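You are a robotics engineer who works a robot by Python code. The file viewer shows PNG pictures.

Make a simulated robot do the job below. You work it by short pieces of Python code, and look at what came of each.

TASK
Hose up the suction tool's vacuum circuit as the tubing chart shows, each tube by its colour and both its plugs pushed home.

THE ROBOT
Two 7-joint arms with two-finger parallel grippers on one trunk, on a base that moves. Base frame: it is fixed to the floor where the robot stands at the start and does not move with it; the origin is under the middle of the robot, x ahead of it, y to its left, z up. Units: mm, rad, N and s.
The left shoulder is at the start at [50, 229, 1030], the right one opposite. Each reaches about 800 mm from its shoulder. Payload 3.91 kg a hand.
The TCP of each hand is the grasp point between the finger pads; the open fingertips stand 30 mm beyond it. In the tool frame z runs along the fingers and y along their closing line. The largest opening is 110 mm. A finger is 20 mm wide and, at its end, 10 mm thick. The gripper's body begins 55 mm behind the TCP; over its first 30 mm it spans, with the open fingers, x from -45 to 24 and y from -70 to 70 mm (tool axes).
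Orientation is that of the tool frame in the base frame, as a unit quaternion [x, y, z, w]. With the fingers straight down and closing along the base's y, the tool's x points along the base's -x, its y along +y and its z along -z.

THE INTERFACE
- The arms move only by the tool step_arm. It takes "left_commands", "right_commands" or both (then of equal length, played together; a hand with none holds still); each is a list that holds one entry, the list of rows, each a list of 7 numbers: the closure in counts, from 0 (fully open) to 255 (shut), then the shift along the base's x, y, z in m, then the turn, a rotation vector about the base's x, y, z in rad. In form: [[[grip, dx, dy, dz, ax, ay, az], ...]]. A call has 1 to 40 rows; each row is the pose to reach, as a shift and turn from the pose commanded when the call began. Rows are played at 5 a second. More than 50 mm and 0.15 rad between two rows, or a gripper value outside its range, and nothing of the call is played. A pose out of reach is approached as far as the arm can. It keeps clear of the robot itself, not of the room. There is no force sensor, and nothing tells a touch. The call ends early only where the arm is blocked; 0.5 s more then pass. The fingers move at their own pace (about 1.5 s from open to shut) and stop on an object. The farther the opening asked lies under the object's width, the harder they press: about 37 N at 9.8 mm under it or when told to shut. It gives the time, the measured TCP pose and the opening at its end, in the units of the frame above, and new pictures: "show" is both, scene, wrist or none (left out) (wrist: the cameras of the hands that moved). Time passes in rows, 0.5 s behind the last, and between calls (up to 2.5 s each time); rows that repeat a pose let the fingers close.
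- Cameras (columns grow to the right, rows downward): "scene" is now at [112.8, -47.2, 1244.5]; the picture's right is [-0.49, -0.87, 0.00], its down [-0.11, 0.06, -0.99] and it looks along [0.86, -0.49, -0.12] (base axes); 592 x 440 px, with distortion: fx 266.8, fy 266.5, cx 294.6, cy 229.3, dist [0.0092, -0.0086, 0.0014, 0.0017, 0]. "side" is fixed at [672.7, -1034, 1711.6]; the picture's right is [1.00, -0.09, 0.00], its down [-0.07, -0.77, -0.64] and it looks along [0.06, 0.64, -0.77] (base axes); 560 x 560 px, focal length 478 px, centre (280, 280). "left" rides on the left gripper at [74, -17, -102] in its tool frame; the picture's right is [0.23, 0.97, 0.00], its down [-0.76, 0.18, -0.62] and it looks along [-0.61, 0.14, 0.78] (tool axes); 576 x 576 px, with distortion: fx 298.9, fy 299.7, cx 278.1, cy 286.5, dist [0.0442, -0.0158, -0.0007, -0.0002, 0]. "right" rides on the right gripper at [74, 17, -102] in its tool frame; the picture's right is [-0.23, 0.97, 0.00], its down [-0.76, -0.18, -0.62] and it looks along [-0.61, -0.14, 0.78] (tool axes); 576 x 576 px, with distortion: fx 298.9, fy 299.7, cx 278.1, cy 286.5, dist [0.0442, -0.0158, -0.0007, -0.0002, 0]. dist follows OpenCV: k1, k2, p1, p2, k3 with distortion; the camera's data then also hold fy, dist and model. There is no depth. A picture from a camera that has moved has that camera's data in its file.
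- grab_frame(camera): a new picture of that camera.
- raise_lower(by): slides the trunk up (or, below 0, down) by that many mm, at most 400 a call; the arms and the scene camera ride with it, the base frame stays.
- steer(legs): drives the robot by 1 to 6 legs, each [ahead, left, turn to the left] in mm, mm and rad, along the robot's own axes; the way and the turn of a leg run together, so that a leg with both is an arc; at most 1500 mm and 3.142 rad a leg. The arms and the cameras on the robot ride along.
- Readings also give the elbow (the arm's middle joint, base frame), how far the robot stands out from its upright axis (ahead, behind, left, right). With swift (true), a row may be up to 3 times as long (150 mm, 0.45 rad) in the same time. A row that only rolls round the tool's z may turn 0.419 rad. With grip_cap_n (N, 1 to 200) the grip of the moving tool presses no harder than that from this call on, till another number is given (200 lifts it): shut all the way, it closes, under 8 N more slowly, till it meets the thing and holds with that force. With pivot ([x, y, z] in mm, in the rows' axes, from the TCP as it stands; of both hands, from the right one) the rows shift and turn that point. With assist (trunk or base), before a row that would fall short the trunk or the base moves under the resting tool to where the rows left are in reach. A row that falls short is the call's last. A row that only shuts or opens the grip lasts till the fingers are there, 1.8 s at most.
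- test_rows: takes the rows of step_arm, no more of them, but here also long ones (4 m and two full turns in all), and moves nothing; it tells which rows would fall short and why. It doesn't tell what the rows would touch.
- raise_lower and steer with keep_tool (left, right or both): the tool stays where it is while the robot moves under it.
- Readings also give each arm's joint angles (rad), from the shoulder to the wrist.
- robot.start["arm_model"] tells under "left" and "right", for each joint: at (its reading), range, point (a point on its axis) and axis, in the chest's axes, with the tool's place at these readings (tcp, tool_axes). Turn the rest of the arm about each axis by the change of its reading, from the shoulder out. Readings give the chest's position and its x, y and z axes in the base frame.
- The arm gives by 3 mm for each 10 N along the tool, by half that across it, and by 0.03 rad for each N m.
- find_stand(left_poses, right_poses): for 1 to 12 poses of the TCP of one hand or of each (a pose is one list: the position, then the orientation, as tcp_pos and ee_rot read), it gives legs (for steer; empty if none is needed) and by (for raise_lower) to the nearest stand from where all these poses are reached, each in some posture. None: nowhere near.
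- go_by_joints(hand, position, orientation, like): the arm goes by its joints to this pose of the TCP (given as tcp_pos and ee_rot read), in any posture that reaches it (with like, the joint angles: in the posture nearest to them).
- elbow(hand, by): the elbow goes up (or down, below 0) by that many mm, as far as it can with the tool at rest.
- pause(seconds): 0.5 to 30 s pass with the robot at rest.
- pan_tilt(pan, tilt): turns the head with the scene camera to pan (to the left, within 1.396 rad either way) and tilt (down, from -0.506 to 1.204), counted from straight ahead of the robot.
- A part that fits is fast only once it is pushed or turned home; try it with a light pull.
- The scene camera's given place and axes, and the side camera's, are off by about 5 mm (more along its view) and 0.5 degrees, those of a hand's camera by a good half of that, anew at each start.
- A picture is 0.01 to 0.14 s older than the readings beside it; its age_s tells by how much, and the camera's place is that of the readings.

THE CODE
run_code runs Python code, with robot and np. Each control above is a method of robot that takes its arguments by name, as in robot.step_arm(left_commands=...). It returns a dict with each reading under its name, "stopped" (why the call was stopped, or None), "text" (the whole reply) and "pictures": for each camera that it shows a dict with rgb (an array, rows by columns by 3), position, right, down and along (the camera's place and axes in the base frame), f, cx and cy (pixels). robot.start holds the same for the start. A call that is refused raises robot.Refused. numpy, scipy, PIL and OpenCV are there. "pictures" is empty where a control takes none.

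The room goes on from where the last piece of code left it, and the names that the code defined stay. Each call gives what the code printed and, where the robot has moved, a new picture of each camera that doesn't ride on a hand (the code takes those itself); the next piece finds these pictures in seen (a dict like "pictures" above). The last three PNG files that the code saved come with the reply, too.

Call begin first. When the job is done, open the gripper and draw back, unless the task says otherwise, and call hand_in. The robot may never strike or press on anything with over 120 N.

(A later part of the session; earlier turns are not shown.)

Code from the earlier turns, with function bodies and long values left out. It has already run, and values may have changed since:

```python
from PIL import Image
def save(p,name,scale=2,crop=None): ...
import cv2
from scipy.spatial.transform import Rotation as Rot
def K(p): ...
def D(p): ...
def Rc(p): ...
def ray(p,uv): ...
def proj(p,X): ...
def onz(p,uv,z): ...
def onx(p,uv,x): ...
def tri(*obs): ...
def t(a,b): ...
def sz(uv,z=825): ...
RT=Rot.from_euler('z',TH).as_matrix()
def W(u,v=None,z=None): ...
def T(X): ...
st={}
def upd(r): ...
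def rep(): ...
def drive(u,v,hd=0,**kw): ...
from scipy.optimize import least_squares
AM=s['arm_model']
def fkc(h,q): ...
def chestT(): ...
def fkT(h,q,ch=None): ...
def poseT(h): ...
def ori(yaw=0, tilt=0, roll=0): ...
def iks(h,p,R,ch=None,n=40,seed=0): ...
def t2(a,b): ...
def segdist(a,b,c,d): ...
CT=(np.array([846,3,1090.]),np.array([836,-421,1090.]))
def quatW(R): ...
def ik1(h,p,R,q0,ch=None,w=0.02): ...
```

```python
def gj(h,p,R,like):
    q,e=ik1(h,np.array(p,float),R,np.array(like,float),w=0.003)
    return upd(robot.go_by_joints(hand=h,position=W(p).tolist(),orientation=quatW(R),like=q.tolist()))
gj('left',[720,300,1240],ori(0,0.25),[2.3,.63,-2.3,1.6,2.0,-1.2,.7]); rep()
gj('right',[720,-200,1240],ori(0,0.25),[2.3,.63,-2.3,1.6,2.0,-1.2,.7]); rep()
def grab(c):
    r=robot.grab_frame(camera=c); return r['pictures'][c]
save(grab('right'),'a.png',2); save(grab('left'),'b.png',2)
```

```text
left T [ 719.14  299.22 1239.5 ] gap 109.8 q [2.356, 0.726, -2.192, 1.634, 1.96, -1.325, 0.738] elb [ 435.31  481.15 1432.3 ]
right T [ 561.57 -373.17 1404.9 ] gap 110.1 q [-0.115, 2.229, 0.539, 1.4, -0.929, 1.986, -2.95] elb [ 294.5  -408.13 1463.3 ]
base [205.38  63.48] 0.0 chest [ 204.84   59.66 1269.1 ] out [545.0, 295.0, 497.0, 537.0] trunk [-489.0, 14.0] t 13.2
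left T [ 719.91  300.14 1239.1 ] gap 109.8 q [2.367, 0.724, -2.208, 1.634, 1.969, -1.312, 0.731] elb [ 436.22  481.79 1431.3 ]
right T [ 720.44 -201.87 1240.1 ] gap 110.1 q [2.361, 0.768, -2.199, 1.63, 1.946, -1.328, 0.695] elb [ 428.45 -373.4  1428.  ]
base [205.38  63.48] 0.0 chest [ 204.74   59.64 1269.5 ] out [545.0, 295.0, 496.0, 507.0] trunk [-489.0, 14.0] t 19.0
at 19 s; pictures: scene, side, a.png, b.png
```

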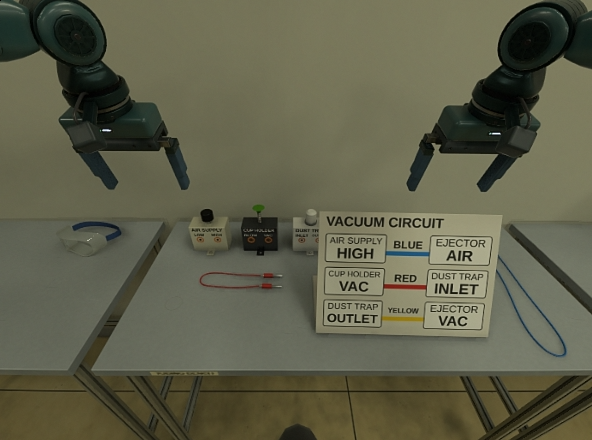

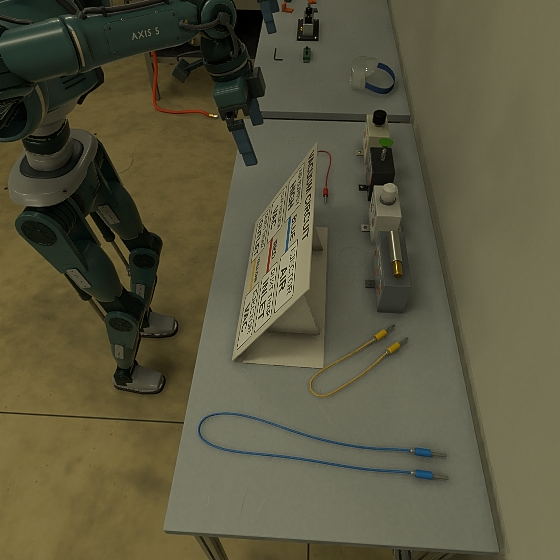

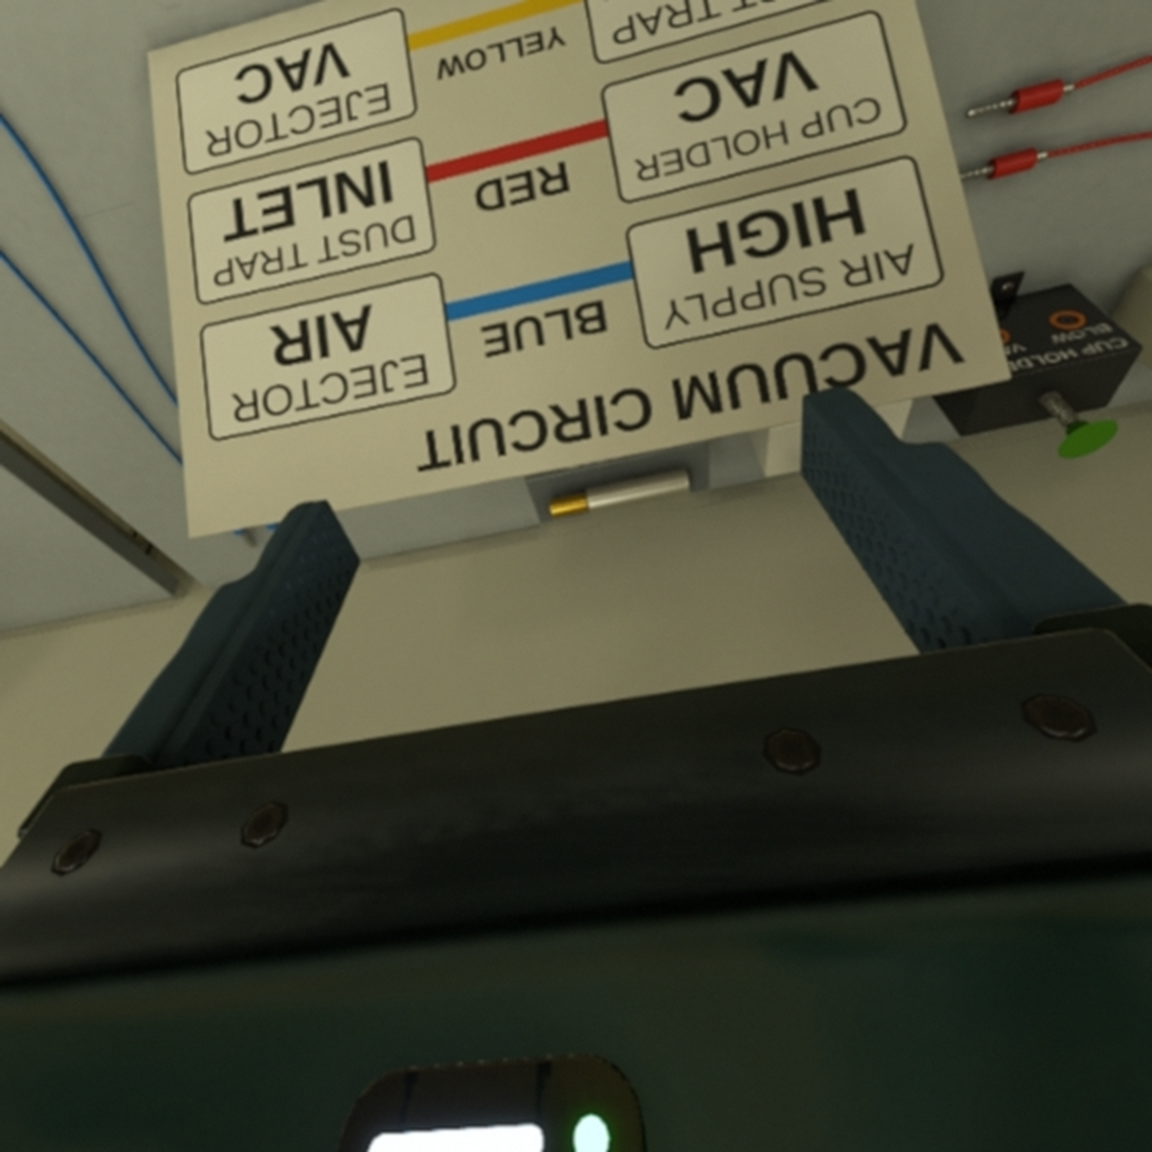

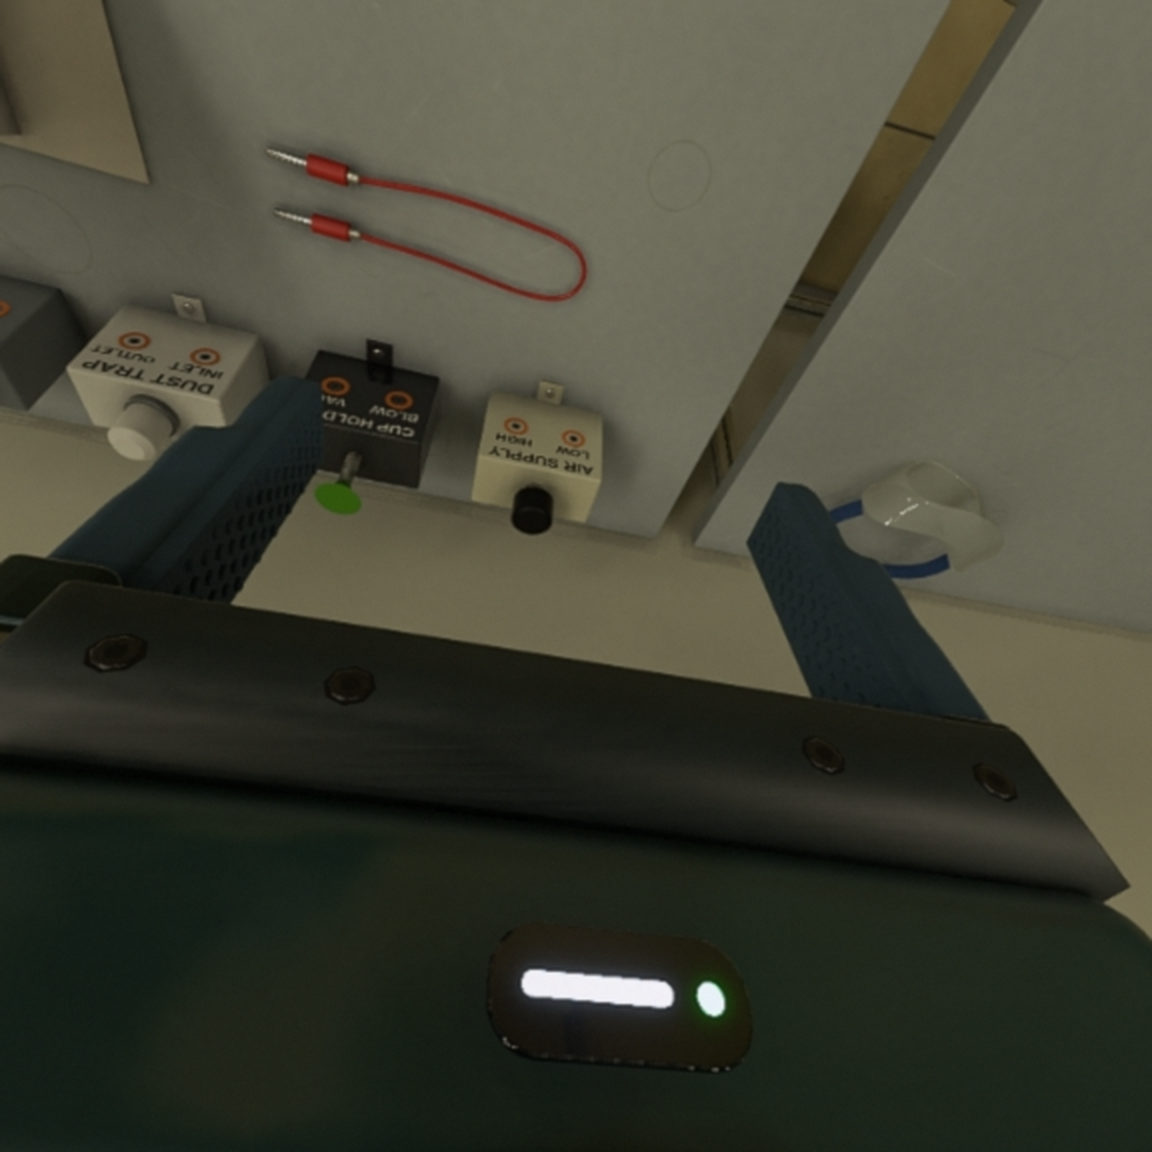

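```python
V={}
V['l0']=grab('left')
r=drive(400,60); rep()
V['r1']=grab('right'); V['l1']=grab('left')
def saver(p,name,scale=2,crop=None):
    im=Image.fromarray(np.asarray(p['rgb']).astype(np.uint8))
    if crop: im=im.crop(crop)
    im=im.resize((int(im.width*scale),int(im.height*scale)),Image.LANCZOS).rotate(180)
    im.save(name)
save(V['r1'],'a.png',2); save(grab('side'),'b.png',2.5)
```

```text
left T [ 910.33  299.21 1238.8 ] gap 109.8 q [2.367, 0.724, -2.208, 1.634, 1.969, -1.312, 0.731] elb [ 621.23  477.83 1431.5 ]
right T [ 911.8  -201.65 1239.6 ] gap 110.1 q [2.36, 0.768, -2.199, 1.63, 1.948, -1.33, 0.693] elb [ 616.18 -377.36 1430.1 ]
base [391.47  55.03] 0.005 chest [ 394.7    55.71 1269.  ] out [546.0, 295.0, 497.0, 507.0] trunk [-489.0, 14.0] t 20.9
at 21 s; pictures: scene, side, a.png, b.png
```

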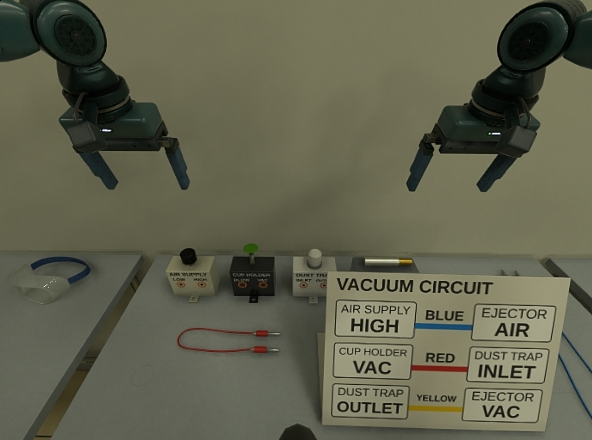

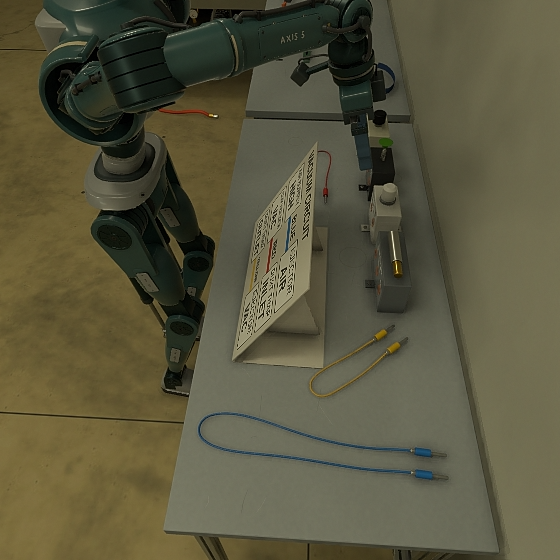

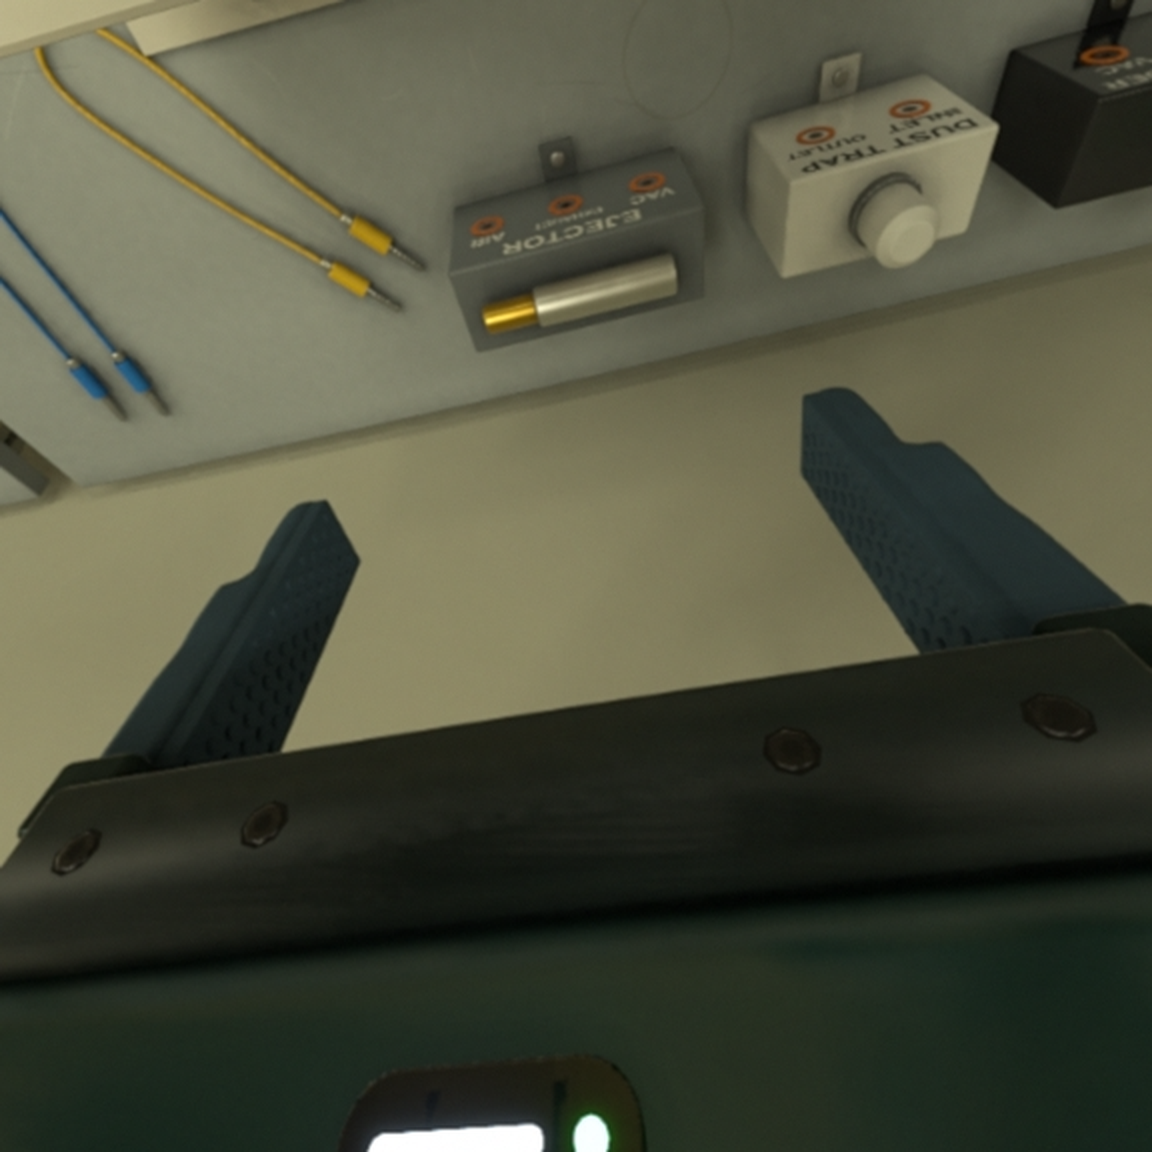

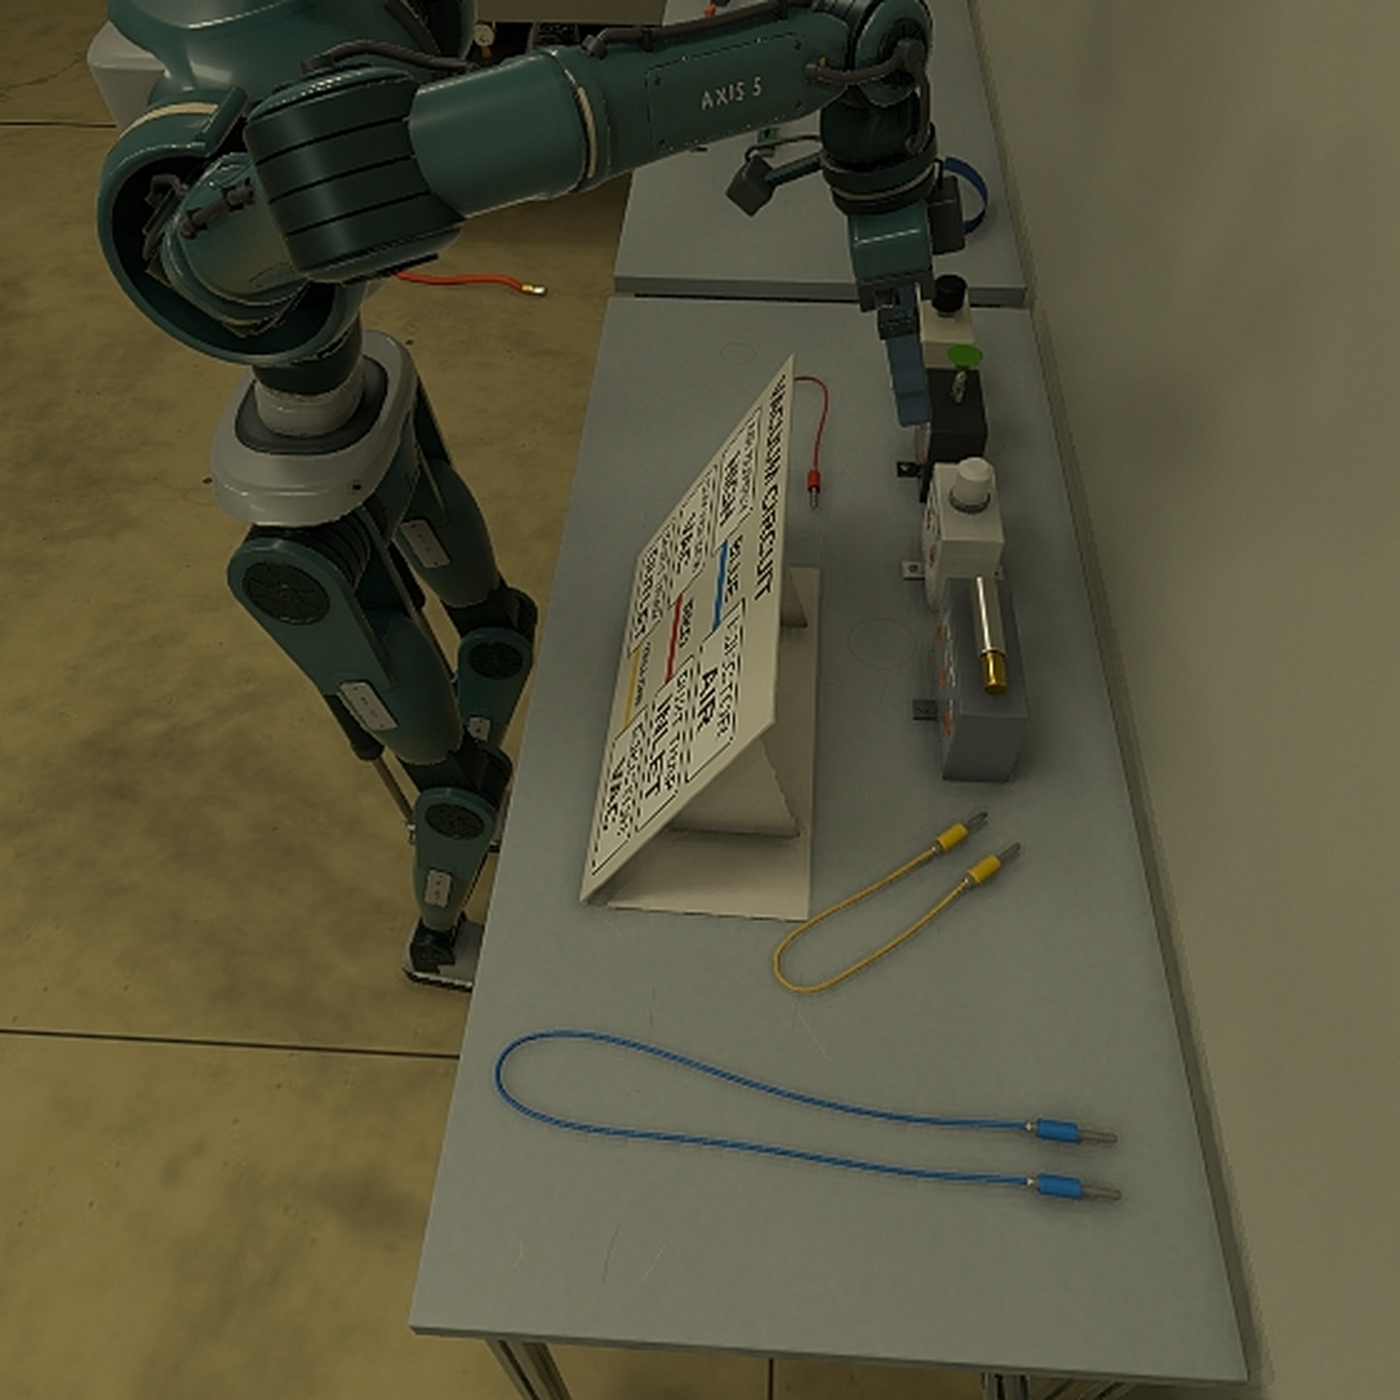

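```python
GR={'left':0,'right':0}
def rows_to(p0,R0_,p1,R1,g,step=25,astep=0.08,hold=1,ease=True):
    dp=W(np.array(p1,float)-p0); rv=RT@Rot.from_matrix(R1@R0_.T).as_rotvec()
    n=max(1,int(np.ceil(max(np.linalg.norm(dp)/step,np.linalg.norm(rv)/astep))))
    fs=[(i+1)/n for i in range(n)]+[1.0]*hold
    return [[int(g)]+(dp*f/1000).tolist()+(rv*f).tolist() for f in fs]
def send(h,rows,**kw):
    return upd(robot.step_arm(**{h+'_commands':[rows]},**kw))
def mv(h,p,R=None,g=None,step=25,astep=0.08,hold=1,**kw):
    p0,R0_=poseT(h)
    if R is None: R=R0_
    if g is not None: GR[h]=g
    return send(h,rows_to(p0,R0_,p,R,GR[h],step,astep,hold),**kw)
def rel(h,d,rv=(0,0,0),g=None,step=25,astep=0.08,hold=1,**kw):
    if g is not None: GR[h]=g
    return send(h,rows_to(np.zeros(3),np.eye(3),d,Rot.from_rotvec(rv).as_matrix(),GR[h],step,astep,hold),**kw)
def shot(h):
    r=robot.grab_frame(camera=h); p=dict(r['pictures'][h]); 
    if h+'_tcp_pos' in r: upd(r)
    p['hand']=h; p['tcp'],p['R']=poseT(h); return p
def mount(p):
    return p['R'].T@(T(p['position'])-p['tcp']), (Rc(p)@RT)@p['R']
r=robot.grab_frame(camera='right'); print(r.keys()); print(r['text'])
cal={'right':[],'left':[]}
for p,R in(([910,-200,1240],ori(0,.25)),([950,-120,1170],ori(0,.1)),([960,-250,1170],ori(.3,.1)),([960,-100,1170],ori(-.35,0.0)),([950,-170,1180],ori(0,0.,.25))):
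    mv('right',p,R,hold=3); a=shot('right'); cal['right'].append(a); m=mount(a); print(a['tcp'],m[0],np.round(m[1].ravel()*1000),st['right_joint angles'],T(st['chest position']))
save(cal['right'][1],'a.png',2);save(cal['right'][3],'b.png',2)
```

```text
dict_keys(['stopped', 'text', 'taken', 'pictures'])
taken
[ 908.72 -199.28 1240.3 ] [  73.04   17.22 -102.33] [-230.  973.    1. -761. -179. -624. -607. -144.  782.] [2.349, 0.773, -2.175, 1.637, 1.934, -1.344, 0.716] [ 392.99   55.66 1269.1 ]
[ 950.01 -118.81 1167.9 ] [  72.91   17.45 -103.96] [-228.  974.    1. -761. -178. -624. -608. -143.  781.] [2.091, 0.478, -2.136, 1.372, 2.016, -1.321, 0.726] [ 394.53   55.48 1269.8 ]
[ 962.13 -250.97 1172.9 ] [  73.51   17.37 -103.61] [-226.  974.   -0. -761. -177. -624. -608. -141.  781.] [2.075, 0.724, -2.135, 1.272, 1.981, -1.389, 0.136] [ 394.25   55.34 1269.7 ]
[ 959.47 -100.92 1168.6 ] [  73.78   16.79 -103.28] [-228.  974.   -1. -761. -179. -623. -607. -141.  782.] [2.051, 0.363, -2.143, 1.187, 2.131, -1.422, 0.997] [ 394.73   55.51 1266.8 ]
[ 947.62 -168.61 1181.4 ] [  73.21   17.   -103.51] [-227.  974.    0. -761. -177. -624. -607. -142.  782.] [2.021, 0.67, -2.03, 1.279, 2.176, -1.391, 0.499] [ 394.93   55.54 1269.9 ]
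at 30 s; pictures: scene, side, a.png, b.png
```

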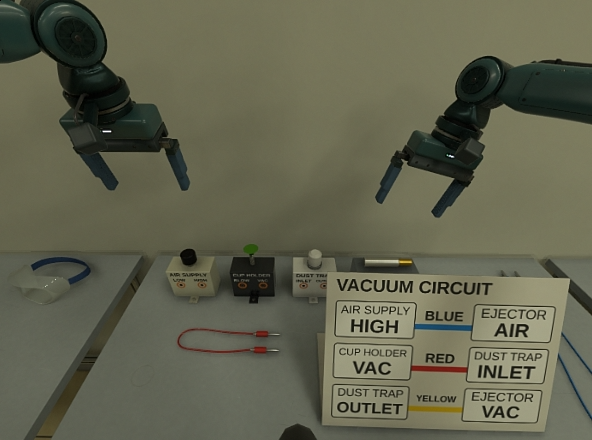

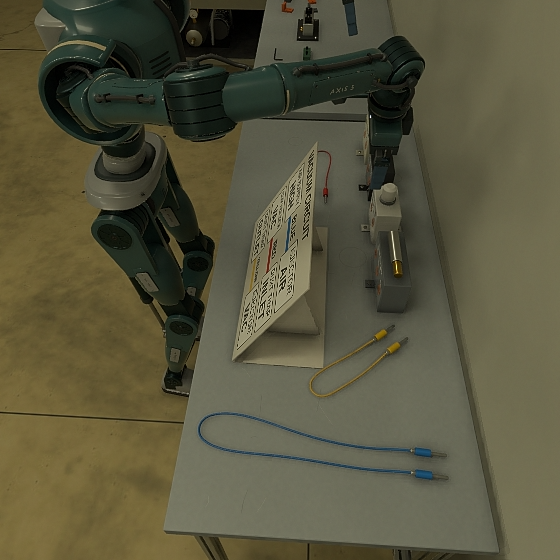

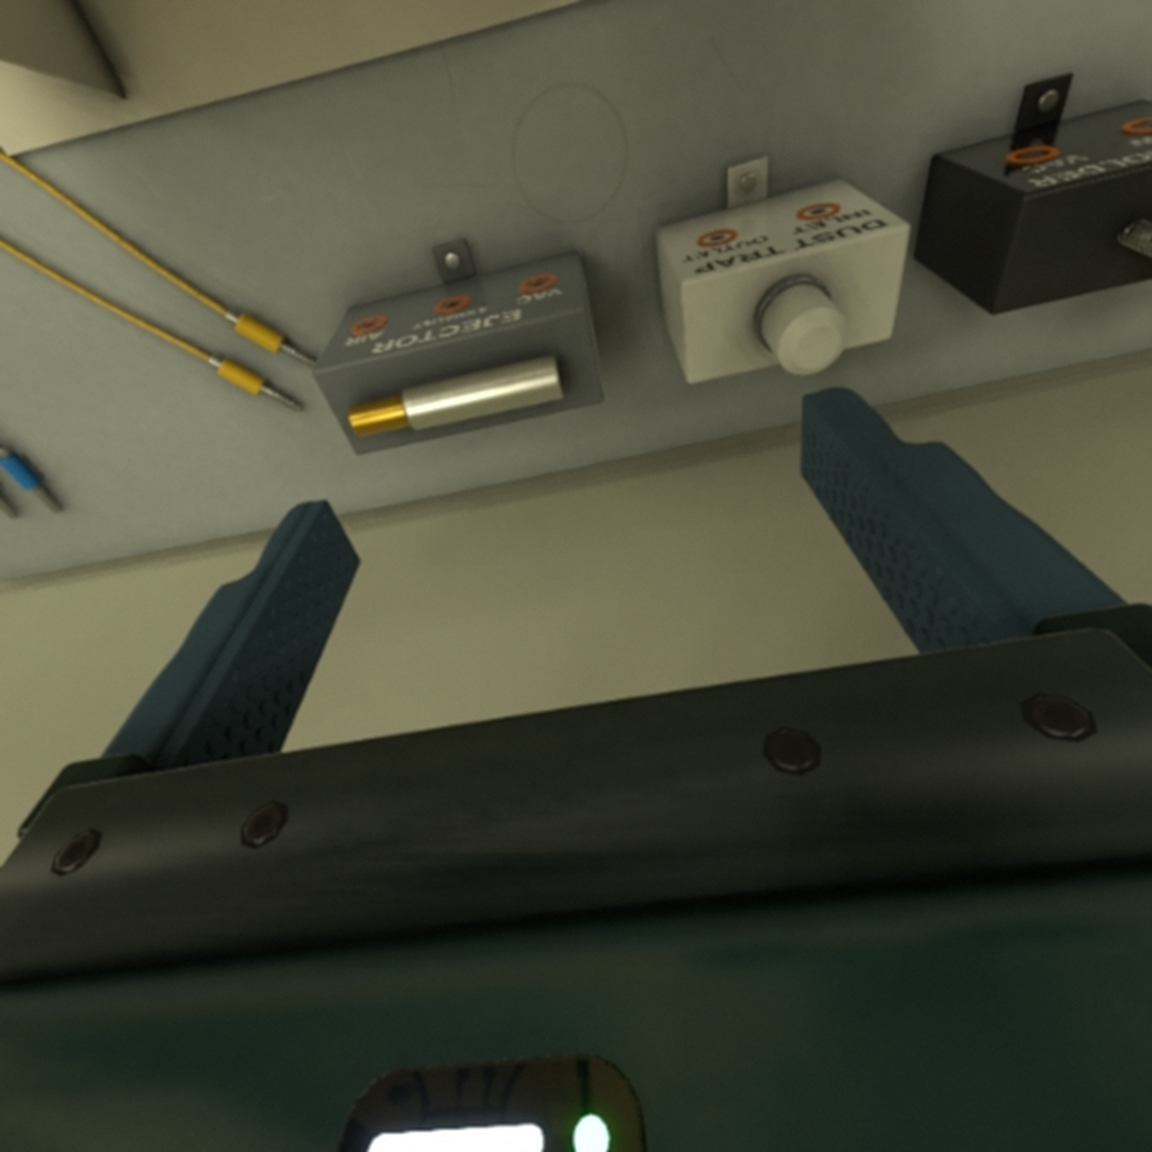

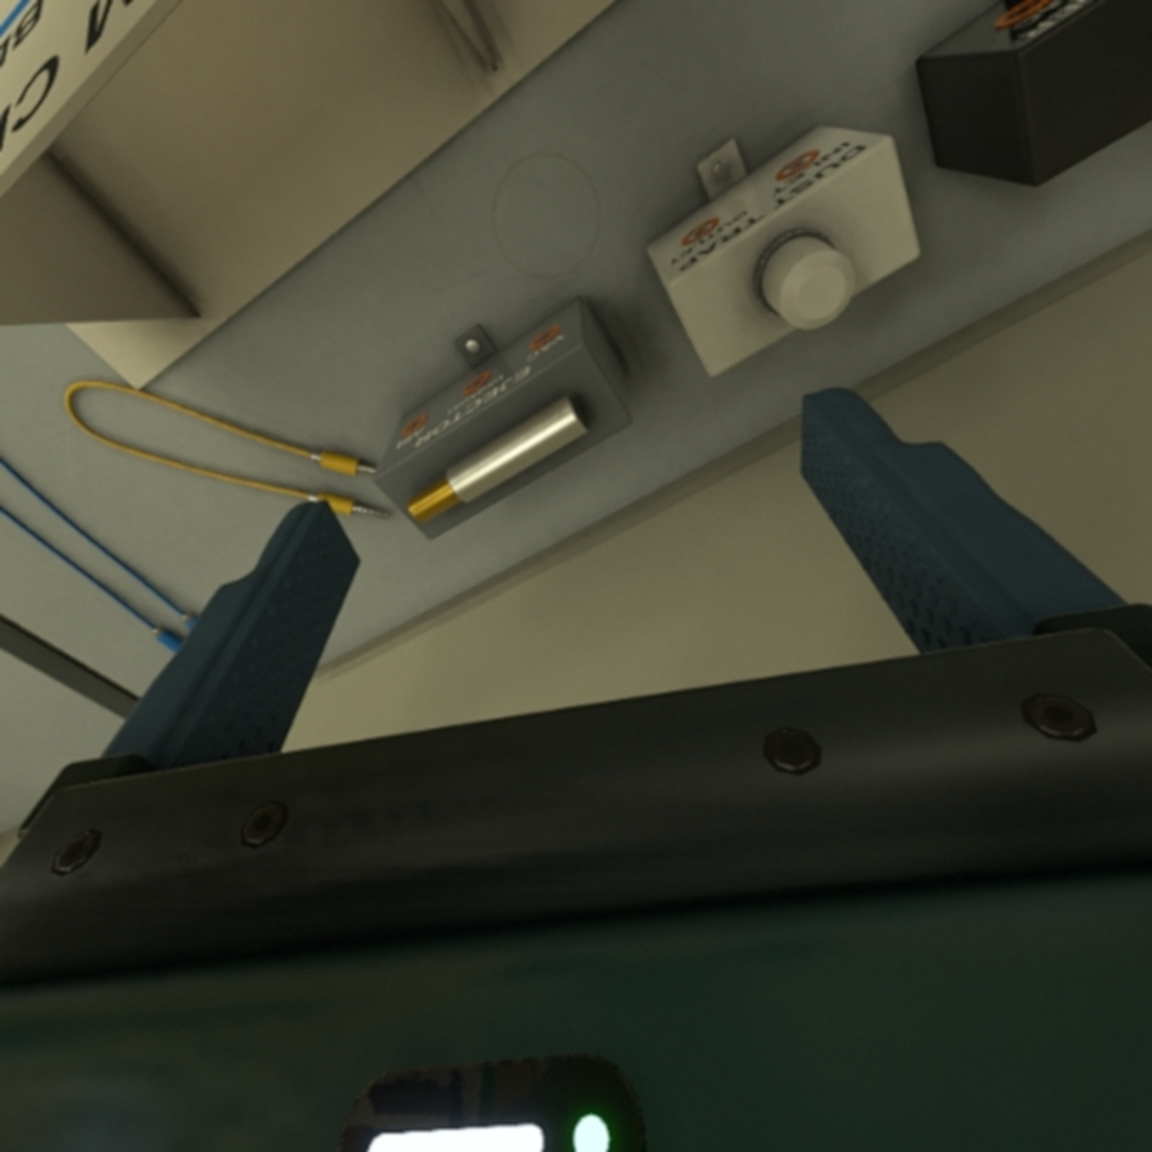

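```python
mv('right',[880,-200,1250],ori(0,.25))
for p,R in(([880,260,1130],ori(0,.25)),([900,250,1010],ori(0,.3)),([920,190,960],ori(0,.3)),([900,300,950],ori(-.45,.45)),([920,170,1000],ori(-.5,0.2)),([900,200,1000],ori(0.3,.35))):
    mv('left',p,R,hold=3); a=shot('left'); cal['left'].append(a); m=mount(a); print(a['tcp'],m[0],np.round(m[1].ravel()*1000),st['left_joint angles'],T(st['left_elbow']))
save(cal['left'][2],'a.png',2);save(cal['left'][3],'b.png',2);save(cal['left'][4],'c.png',2)
```

```text
[ 877.74  258.76 1132.4 ] [  72.88  -17.1  -101.35] [ 226.  974.    1. -763.  178. -622. -606.  140.  783.] [2.166, 0.744, -2.182, 1.881, 1.714, -1.147, 1.025] [ 645.88  484.74 1394.5 ]
[ 901.66  250.19 1008.2 ] [  74.73  -16.76 -103.08] [ 227.  974.   -1. -760.  177. -626. -609.  143.  780.] [1.834, 0.686, -2.175, 1.796, 1.384, -0.974, 1.175] [ 688.55  468.45 1323.7 ]
[919.83 190.72 963.  ] [  73.95  -16.77 -102.14] [ 226.  974.   -1. -762.  176. -623. -607.  142.  782.] [1.698, 0.478, -2.157, 1.632, 1.33, -0.92, 1.283] [ 725.48  411.98 1292.3 ]
[900.23 302.56 950.8 ] [  73.64  -18.64 -101.67] [ 226.  974.   -0. -763.  177. -621. -605.  141.  784.] [1.653, 0.925, -2.166, 1.796, 1.187, -0.646, 0.639] [ 643.79  523.15 1273.4 ]
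[917.58 167.84 997.7 ] [  73.86  -17.49 -102.29] [ 231.  973.    1. -761.  181. -623. -607.  144.  782.] [1.684, 0.485, -2.016, 1.564, 1.566, -1.016, 0.581] [ 724.29  416.56 1298.9 ]
[901.5  201.13 998.7 ] [  73.6   -17.69 -103.57] [ 226.  974.   -0. -761.  177. -624. -608.  141.  782.] [1.752, 0.508, -2.121, 1.759, 1.26, -1.094, 1.669] [ 720.73  420.78 1316.  ]
at 43 s; pictures: scene, side, a.png, b.png, c.png
```

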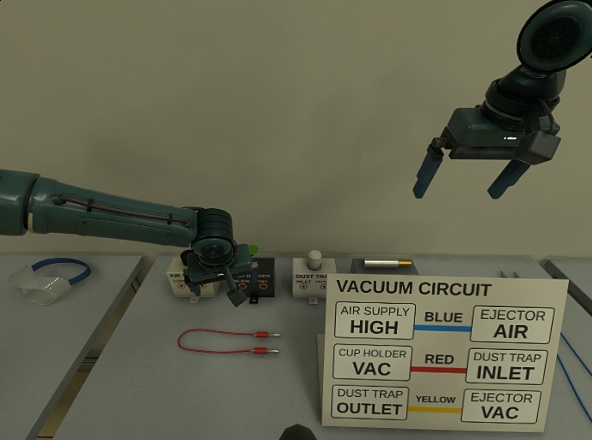

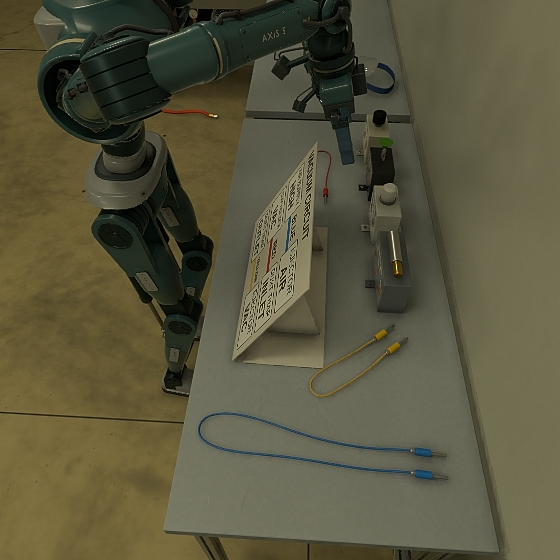

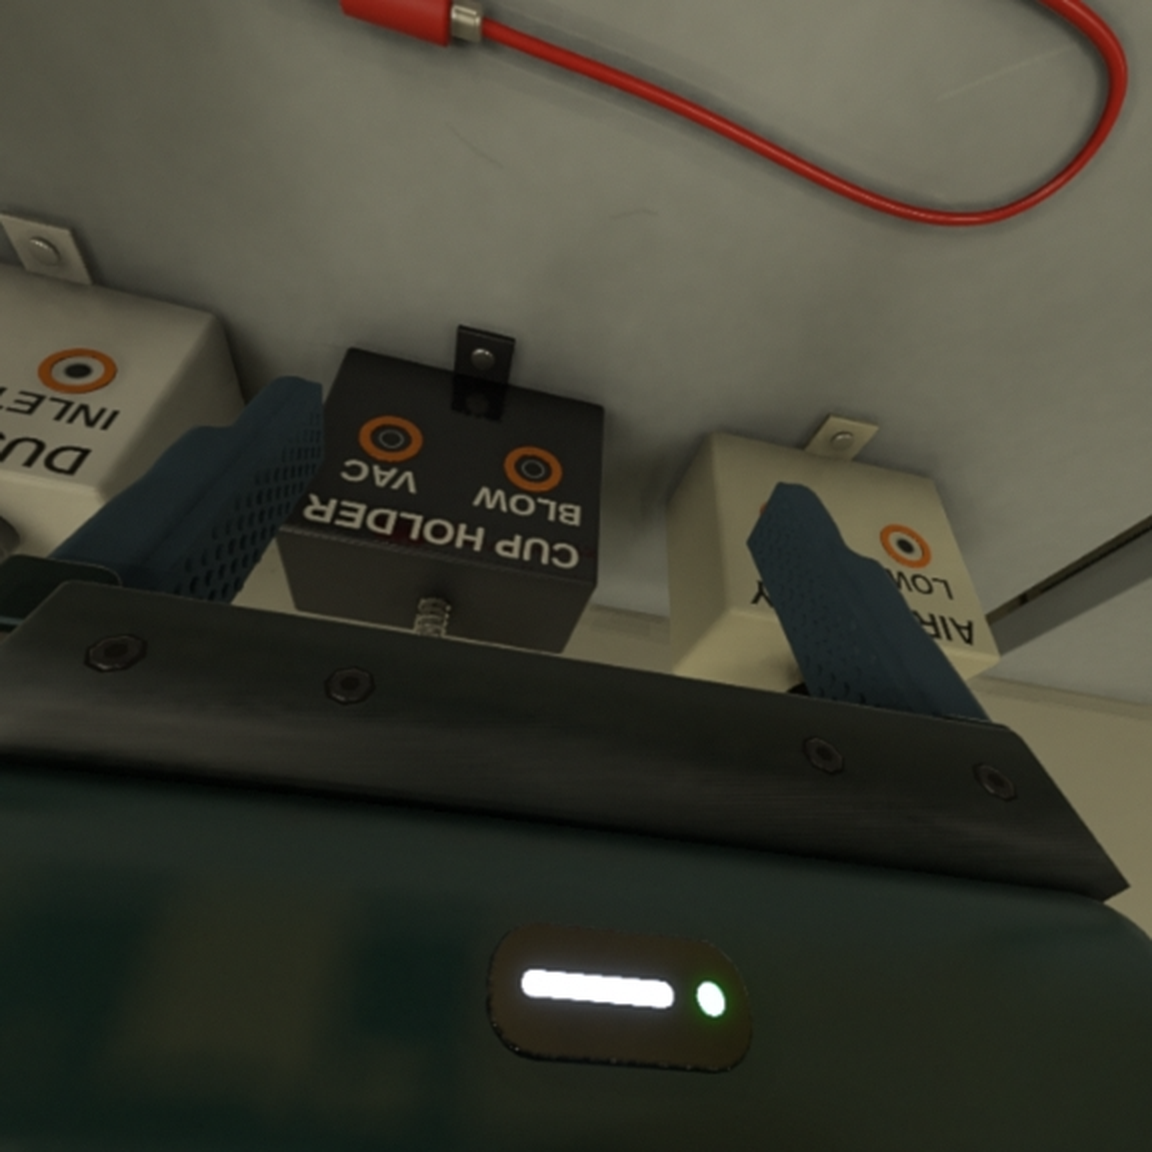

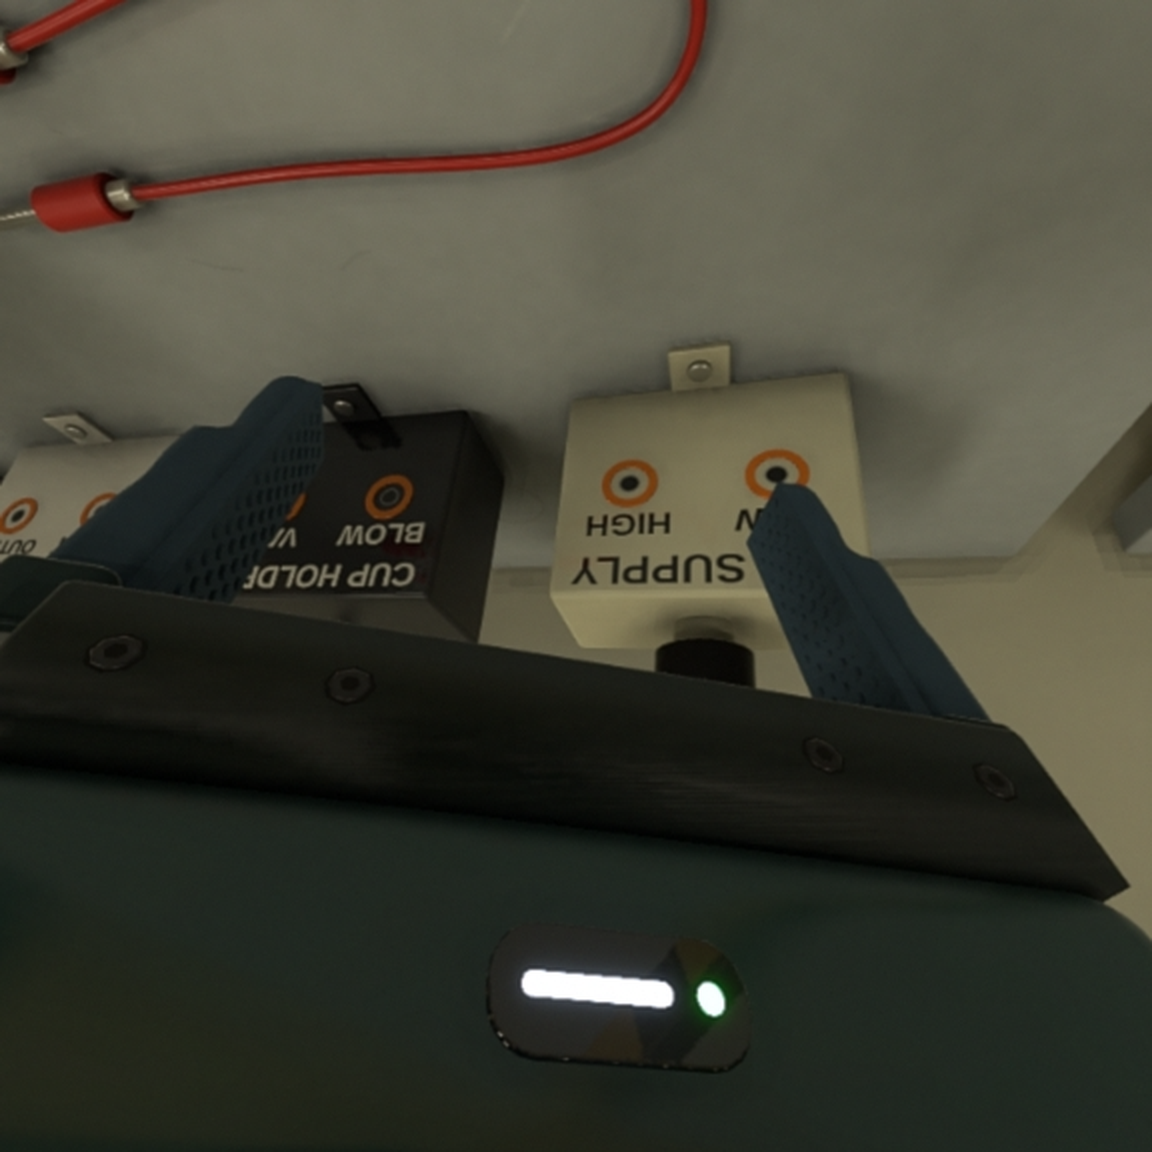

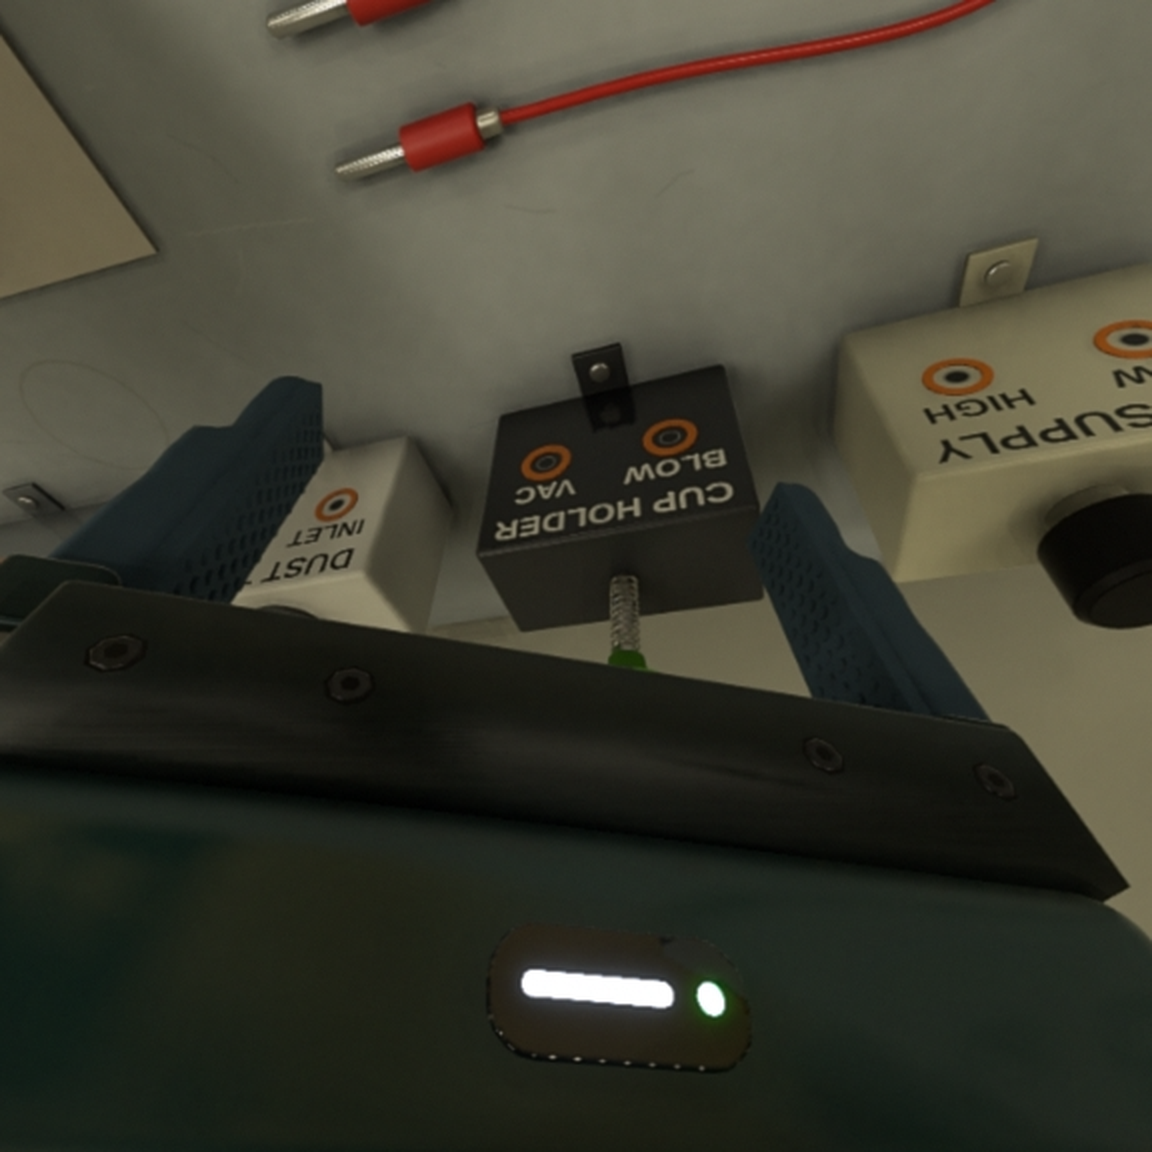

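```python
from scipy import ndimage as ndi
PORT={'LOW':[1003,368,875],'HIGH':[1003,311.5,875],'BLOW':[1003,201,875],'CVAC':[1003,144,875],'INLET':[1003,34.5,875],'OUTLET':[1003,-22,875],'EVAC':[1003,-131,875],'EXH':[1003,-187,875],'AIR':[1003,-243,875]}
PORT={k:np.array(v,float) for k,v in PORT.items()}
CORR={'left':np.zeros(6),'right':np.zeros(6)}
def camT(p,corr=None,dl=None):
    o=T(p['position']); R=Rc(p)@RT   # rows: cam axes in table frame
    c=CORR.get(p.get('hand'),np.zeros(6)) if corr is None else corr
    o=o+R.T@c[:3]; R=Rot.from_rotvec(c[3:]).as_matrix().T@R
    if dl is None: dl=p.get('dl')
    if dl is not None:
        o=o+dl[:3]; R=R@Rot.from_rotvec(dl[3:]).as_matrix().T
    return o,R
def pj(p,X,corr=None,dl=None):
    o,R=camT(p,corr,dl); Xc=(np.atleast_2d(np.array(X,float))-o)@R.T
    return pjc(p,Xc)
def pjc(p,Xc):
    x=Xc[:,0]/Xc[:,2];y=Xc[:,1]/Xc[:,2]; k1,k2,p1,p2,k3=D(p); r2=x*x+y*y; f=1+k1*r2+k2*r2*r2
    xd=x*f+2*p1*x*y+p2*(r2+2*x*x); yd=y*f+p1*(r2+2*y*y)+2*p2*x*y
    return np.c_[p['f']*xd+p['cx'],p.get('fy',p['f'])*yd+p['cy']]
def rayT(p,uv):
    o,R=camT(p); n=cv2.undistortPoints(np.array([[uv]],float),K(p),D(p))[0,0]
    d=R.T@np.array([n[0],n[1],1.]); return o,d/np.linalg.norm(d)
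def hit(p,uv,ax,val):
    o,d=rayT(p,uv); return o+d*(val-o[ax])/d[ax]
def triT(*obs):
    A=np.zeros((3,3));b=np.zeros(3); rs=[rayT(p,uv) for p,uv in obs]
    for o,d in rs:
        M=np.eye(3)-np.outer(d,d);A+=M;b+=M@o
    X=np.linalg.solve(A,b); return X,np.array([np.linalg.norm(np.cross(X-o,d)) for o,d in rs])
def rect(p,c,e1,e2,h1,h2,res=0.25):
    a=np.arange(-h1,h1+1e-6,res); b=np.arange(-h2,h2+1e-6,res); A,B=np.meshgrid(a,b)
    X=np.array(c,float)+A.reshape(-1,1)*np.array(e1,float)+B.reshape(-1,1)*np.array(e2,float)
    uv=pj(p,X).reshape(len(b),len(a),2).astype(np.float32)
    return cv2.remap(np.asarray(p['rgb']).astype(np.uint8),uv[...,0],uv[...,1],cv2.INTER_CUBIC),a,b
def orange(im):
    f=im.astype(float); return (f[...,0]-f[...,1])-0.15*np.abs(f[...,1]-f[...,2])
def ring(p,c,hw=26):
    uv=pj(p,c)[0]
    if not(8<uv[0]<568 and 8<uv[1]<400): return None
    im,a,b=rect(p,c,[0,-1,0],[0,0,-1],hw,hw,0.25)
    m=orange(im); 
    if m.max()<25: return None
    A,B=np.meshgrid(a,b); 
    kk=np.hypot(*np.meshgrid(np.arange(-13,13.01,.25),np.arange(-13,13.01,.25)))
    ker=((kk>7)&(kk<11)).astype(np.float32); ker/=ker.sum()
    mm=np.clip(m,0,None).astype(np.float32)
    cc=cv2.filter2D(mm,-1,ker,borderType=cv2.BORDER_CONSTANT); i,j=np.unravel_index(cc.argmax(),cc.shape)
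    x,y=a[j],b[i]
    for it in range(4):
        rr=np.hypot(A-x,B-y); w=np.clip(mm-0.25*np.percentile(mm[(rr>7)&(rr<11)],70),0,None)*(rr<15)
        ang=((np.arctan2(B-y,A-x)+np.pi)/(2*np.pi)*16).astype(int)%16
        sw=np.array([w[ang==k].sum() for k in range(16)])
        good=sw>0.45*np.median(sw[sw>=np.median(sw)])
        if good.sum()<8: return None
        pts=np.array([[(w*A)[ang==k].sum()/sw[k],(w*B)[ang==k].sum()/sw[k]] for k in range(16) if good[k]])
        o=least_squares(lambda z:np.hypot(pts[:,0]-z[0],pts[:,1]-z[1])-z[2],[x,y,9]); x,y,rad=o.x
    X=np.array(c,float)+np.array([0,-x,-y])
    return dict(uv=pj(p,X)[0],X=X,n=int(good.sum()),rad=rad,res=np.sqrt(2*o.cost/len(pts)))
def detect(p,names=None,minn=15,vb=True):
    p['obs']={}
    for k in (names or PORT):
        d=ring(p,PORT[k])
        if d and d['n']>=minn and 7.5<d['rad']<11: 
            p['obs'][k]=d['uv']
            if vb: print('  ',k,d['X'],d['n'],round(d['rad'],2),round(d['res'],2))
for h in cal:
    for i,p in enumerate(cal[h]):
        print(h,i); detect(p)
```

```text
right 0
right 1
right 2
right 3
right 4
left 0
left 1
left 2
   BLOW [1003.    191.5   859.44] 16 10.04 0.29
   CVAC [1003.    132.29  859.55] 16 10.07 0.26
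left 3
   HIGH [1003.    298.24  860.59] 16 10.11 0.08
left 4
left 5
   HIGH [1003.    306.62  859.61] 16 9.98 0.3
   BLOW [1003.    192.05  859.93] 16 10.02 0.23
   CVAC [1003.    133.43  860.05] 16 10.05 0.22
at 43 s; pictures: none, as the robot has not moved
```

```python
L=cal['left'];Rr=cal['right']
def h2(x,y): return (x/2-.25,y/2-.25)
print('BLOW',triT((L[2],h2(533,468)),(L[3],h2(389,496)),(L[4],h2(670,437))))
print('CVAC',triT((L[2],h2(391,438)),(L[4],h2(546,462))))
print('HIGH',triT((L[3],h2(629,483)),(L[4],h2(957,376))))
print('INLET',triT((L[2],h2(77,370)),(L[4],h2(336,504)),(Rr[1],h2(818,211)),(Rr[3],h2(797,165))))
print('tab',triT((L[2],h2(482,358)),(L[3],h2(344,406)),(L[4],h2(598,372)),(Rr[1],h2(1047,99))))
print('EVAC',triT((Rr[1],h2(538,284)),(Rr[3],h2(545,337)),(dict(V['r1'],hand='right'),h2(647,182))))
print('AIR',triT((Rr[1],h2(369,325)),(Rr[3],h2(414,425)),(dict(V['r1'],hand='right'),h2(487,225))))
print('OUTLET',triT((Rr[1],h2(716,238)),(Rr[3],h2(700,232)),(L[3],h2(17,515))))
```

```text
BLOW (array([992.81, 191.22, 868.03]), array([0.81, 0.15, 0.72]))
CVAC (array([989.65, 136.06, 871.83]), array([0.68, 0.68]))
HIGH (array([990.74, 300.32, 869.18]), array([0.1, 0.1]))
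INLET (array([992.75,  28.4 , 871.01]), array([1.77, 2.01, 1.81, 1.84]))
tab (array([979.3 , 164.2 , 827.01]), array([1.69, 1.78, 1.39, 2.99]))
EVAC (array([ 993.06, -135.55,  874.48]), array([0.68, 0.49, 1.17]))
AIR (array([ 992.34, -246.16,  876.18]), array([0.72, 0.74, 1.45]))
OUTLET (array([994.24, -28.02, 869.05]), array([1.04, 0.95, 1.92]))
at 43 s; pictures: none, as the robot has not moved
```

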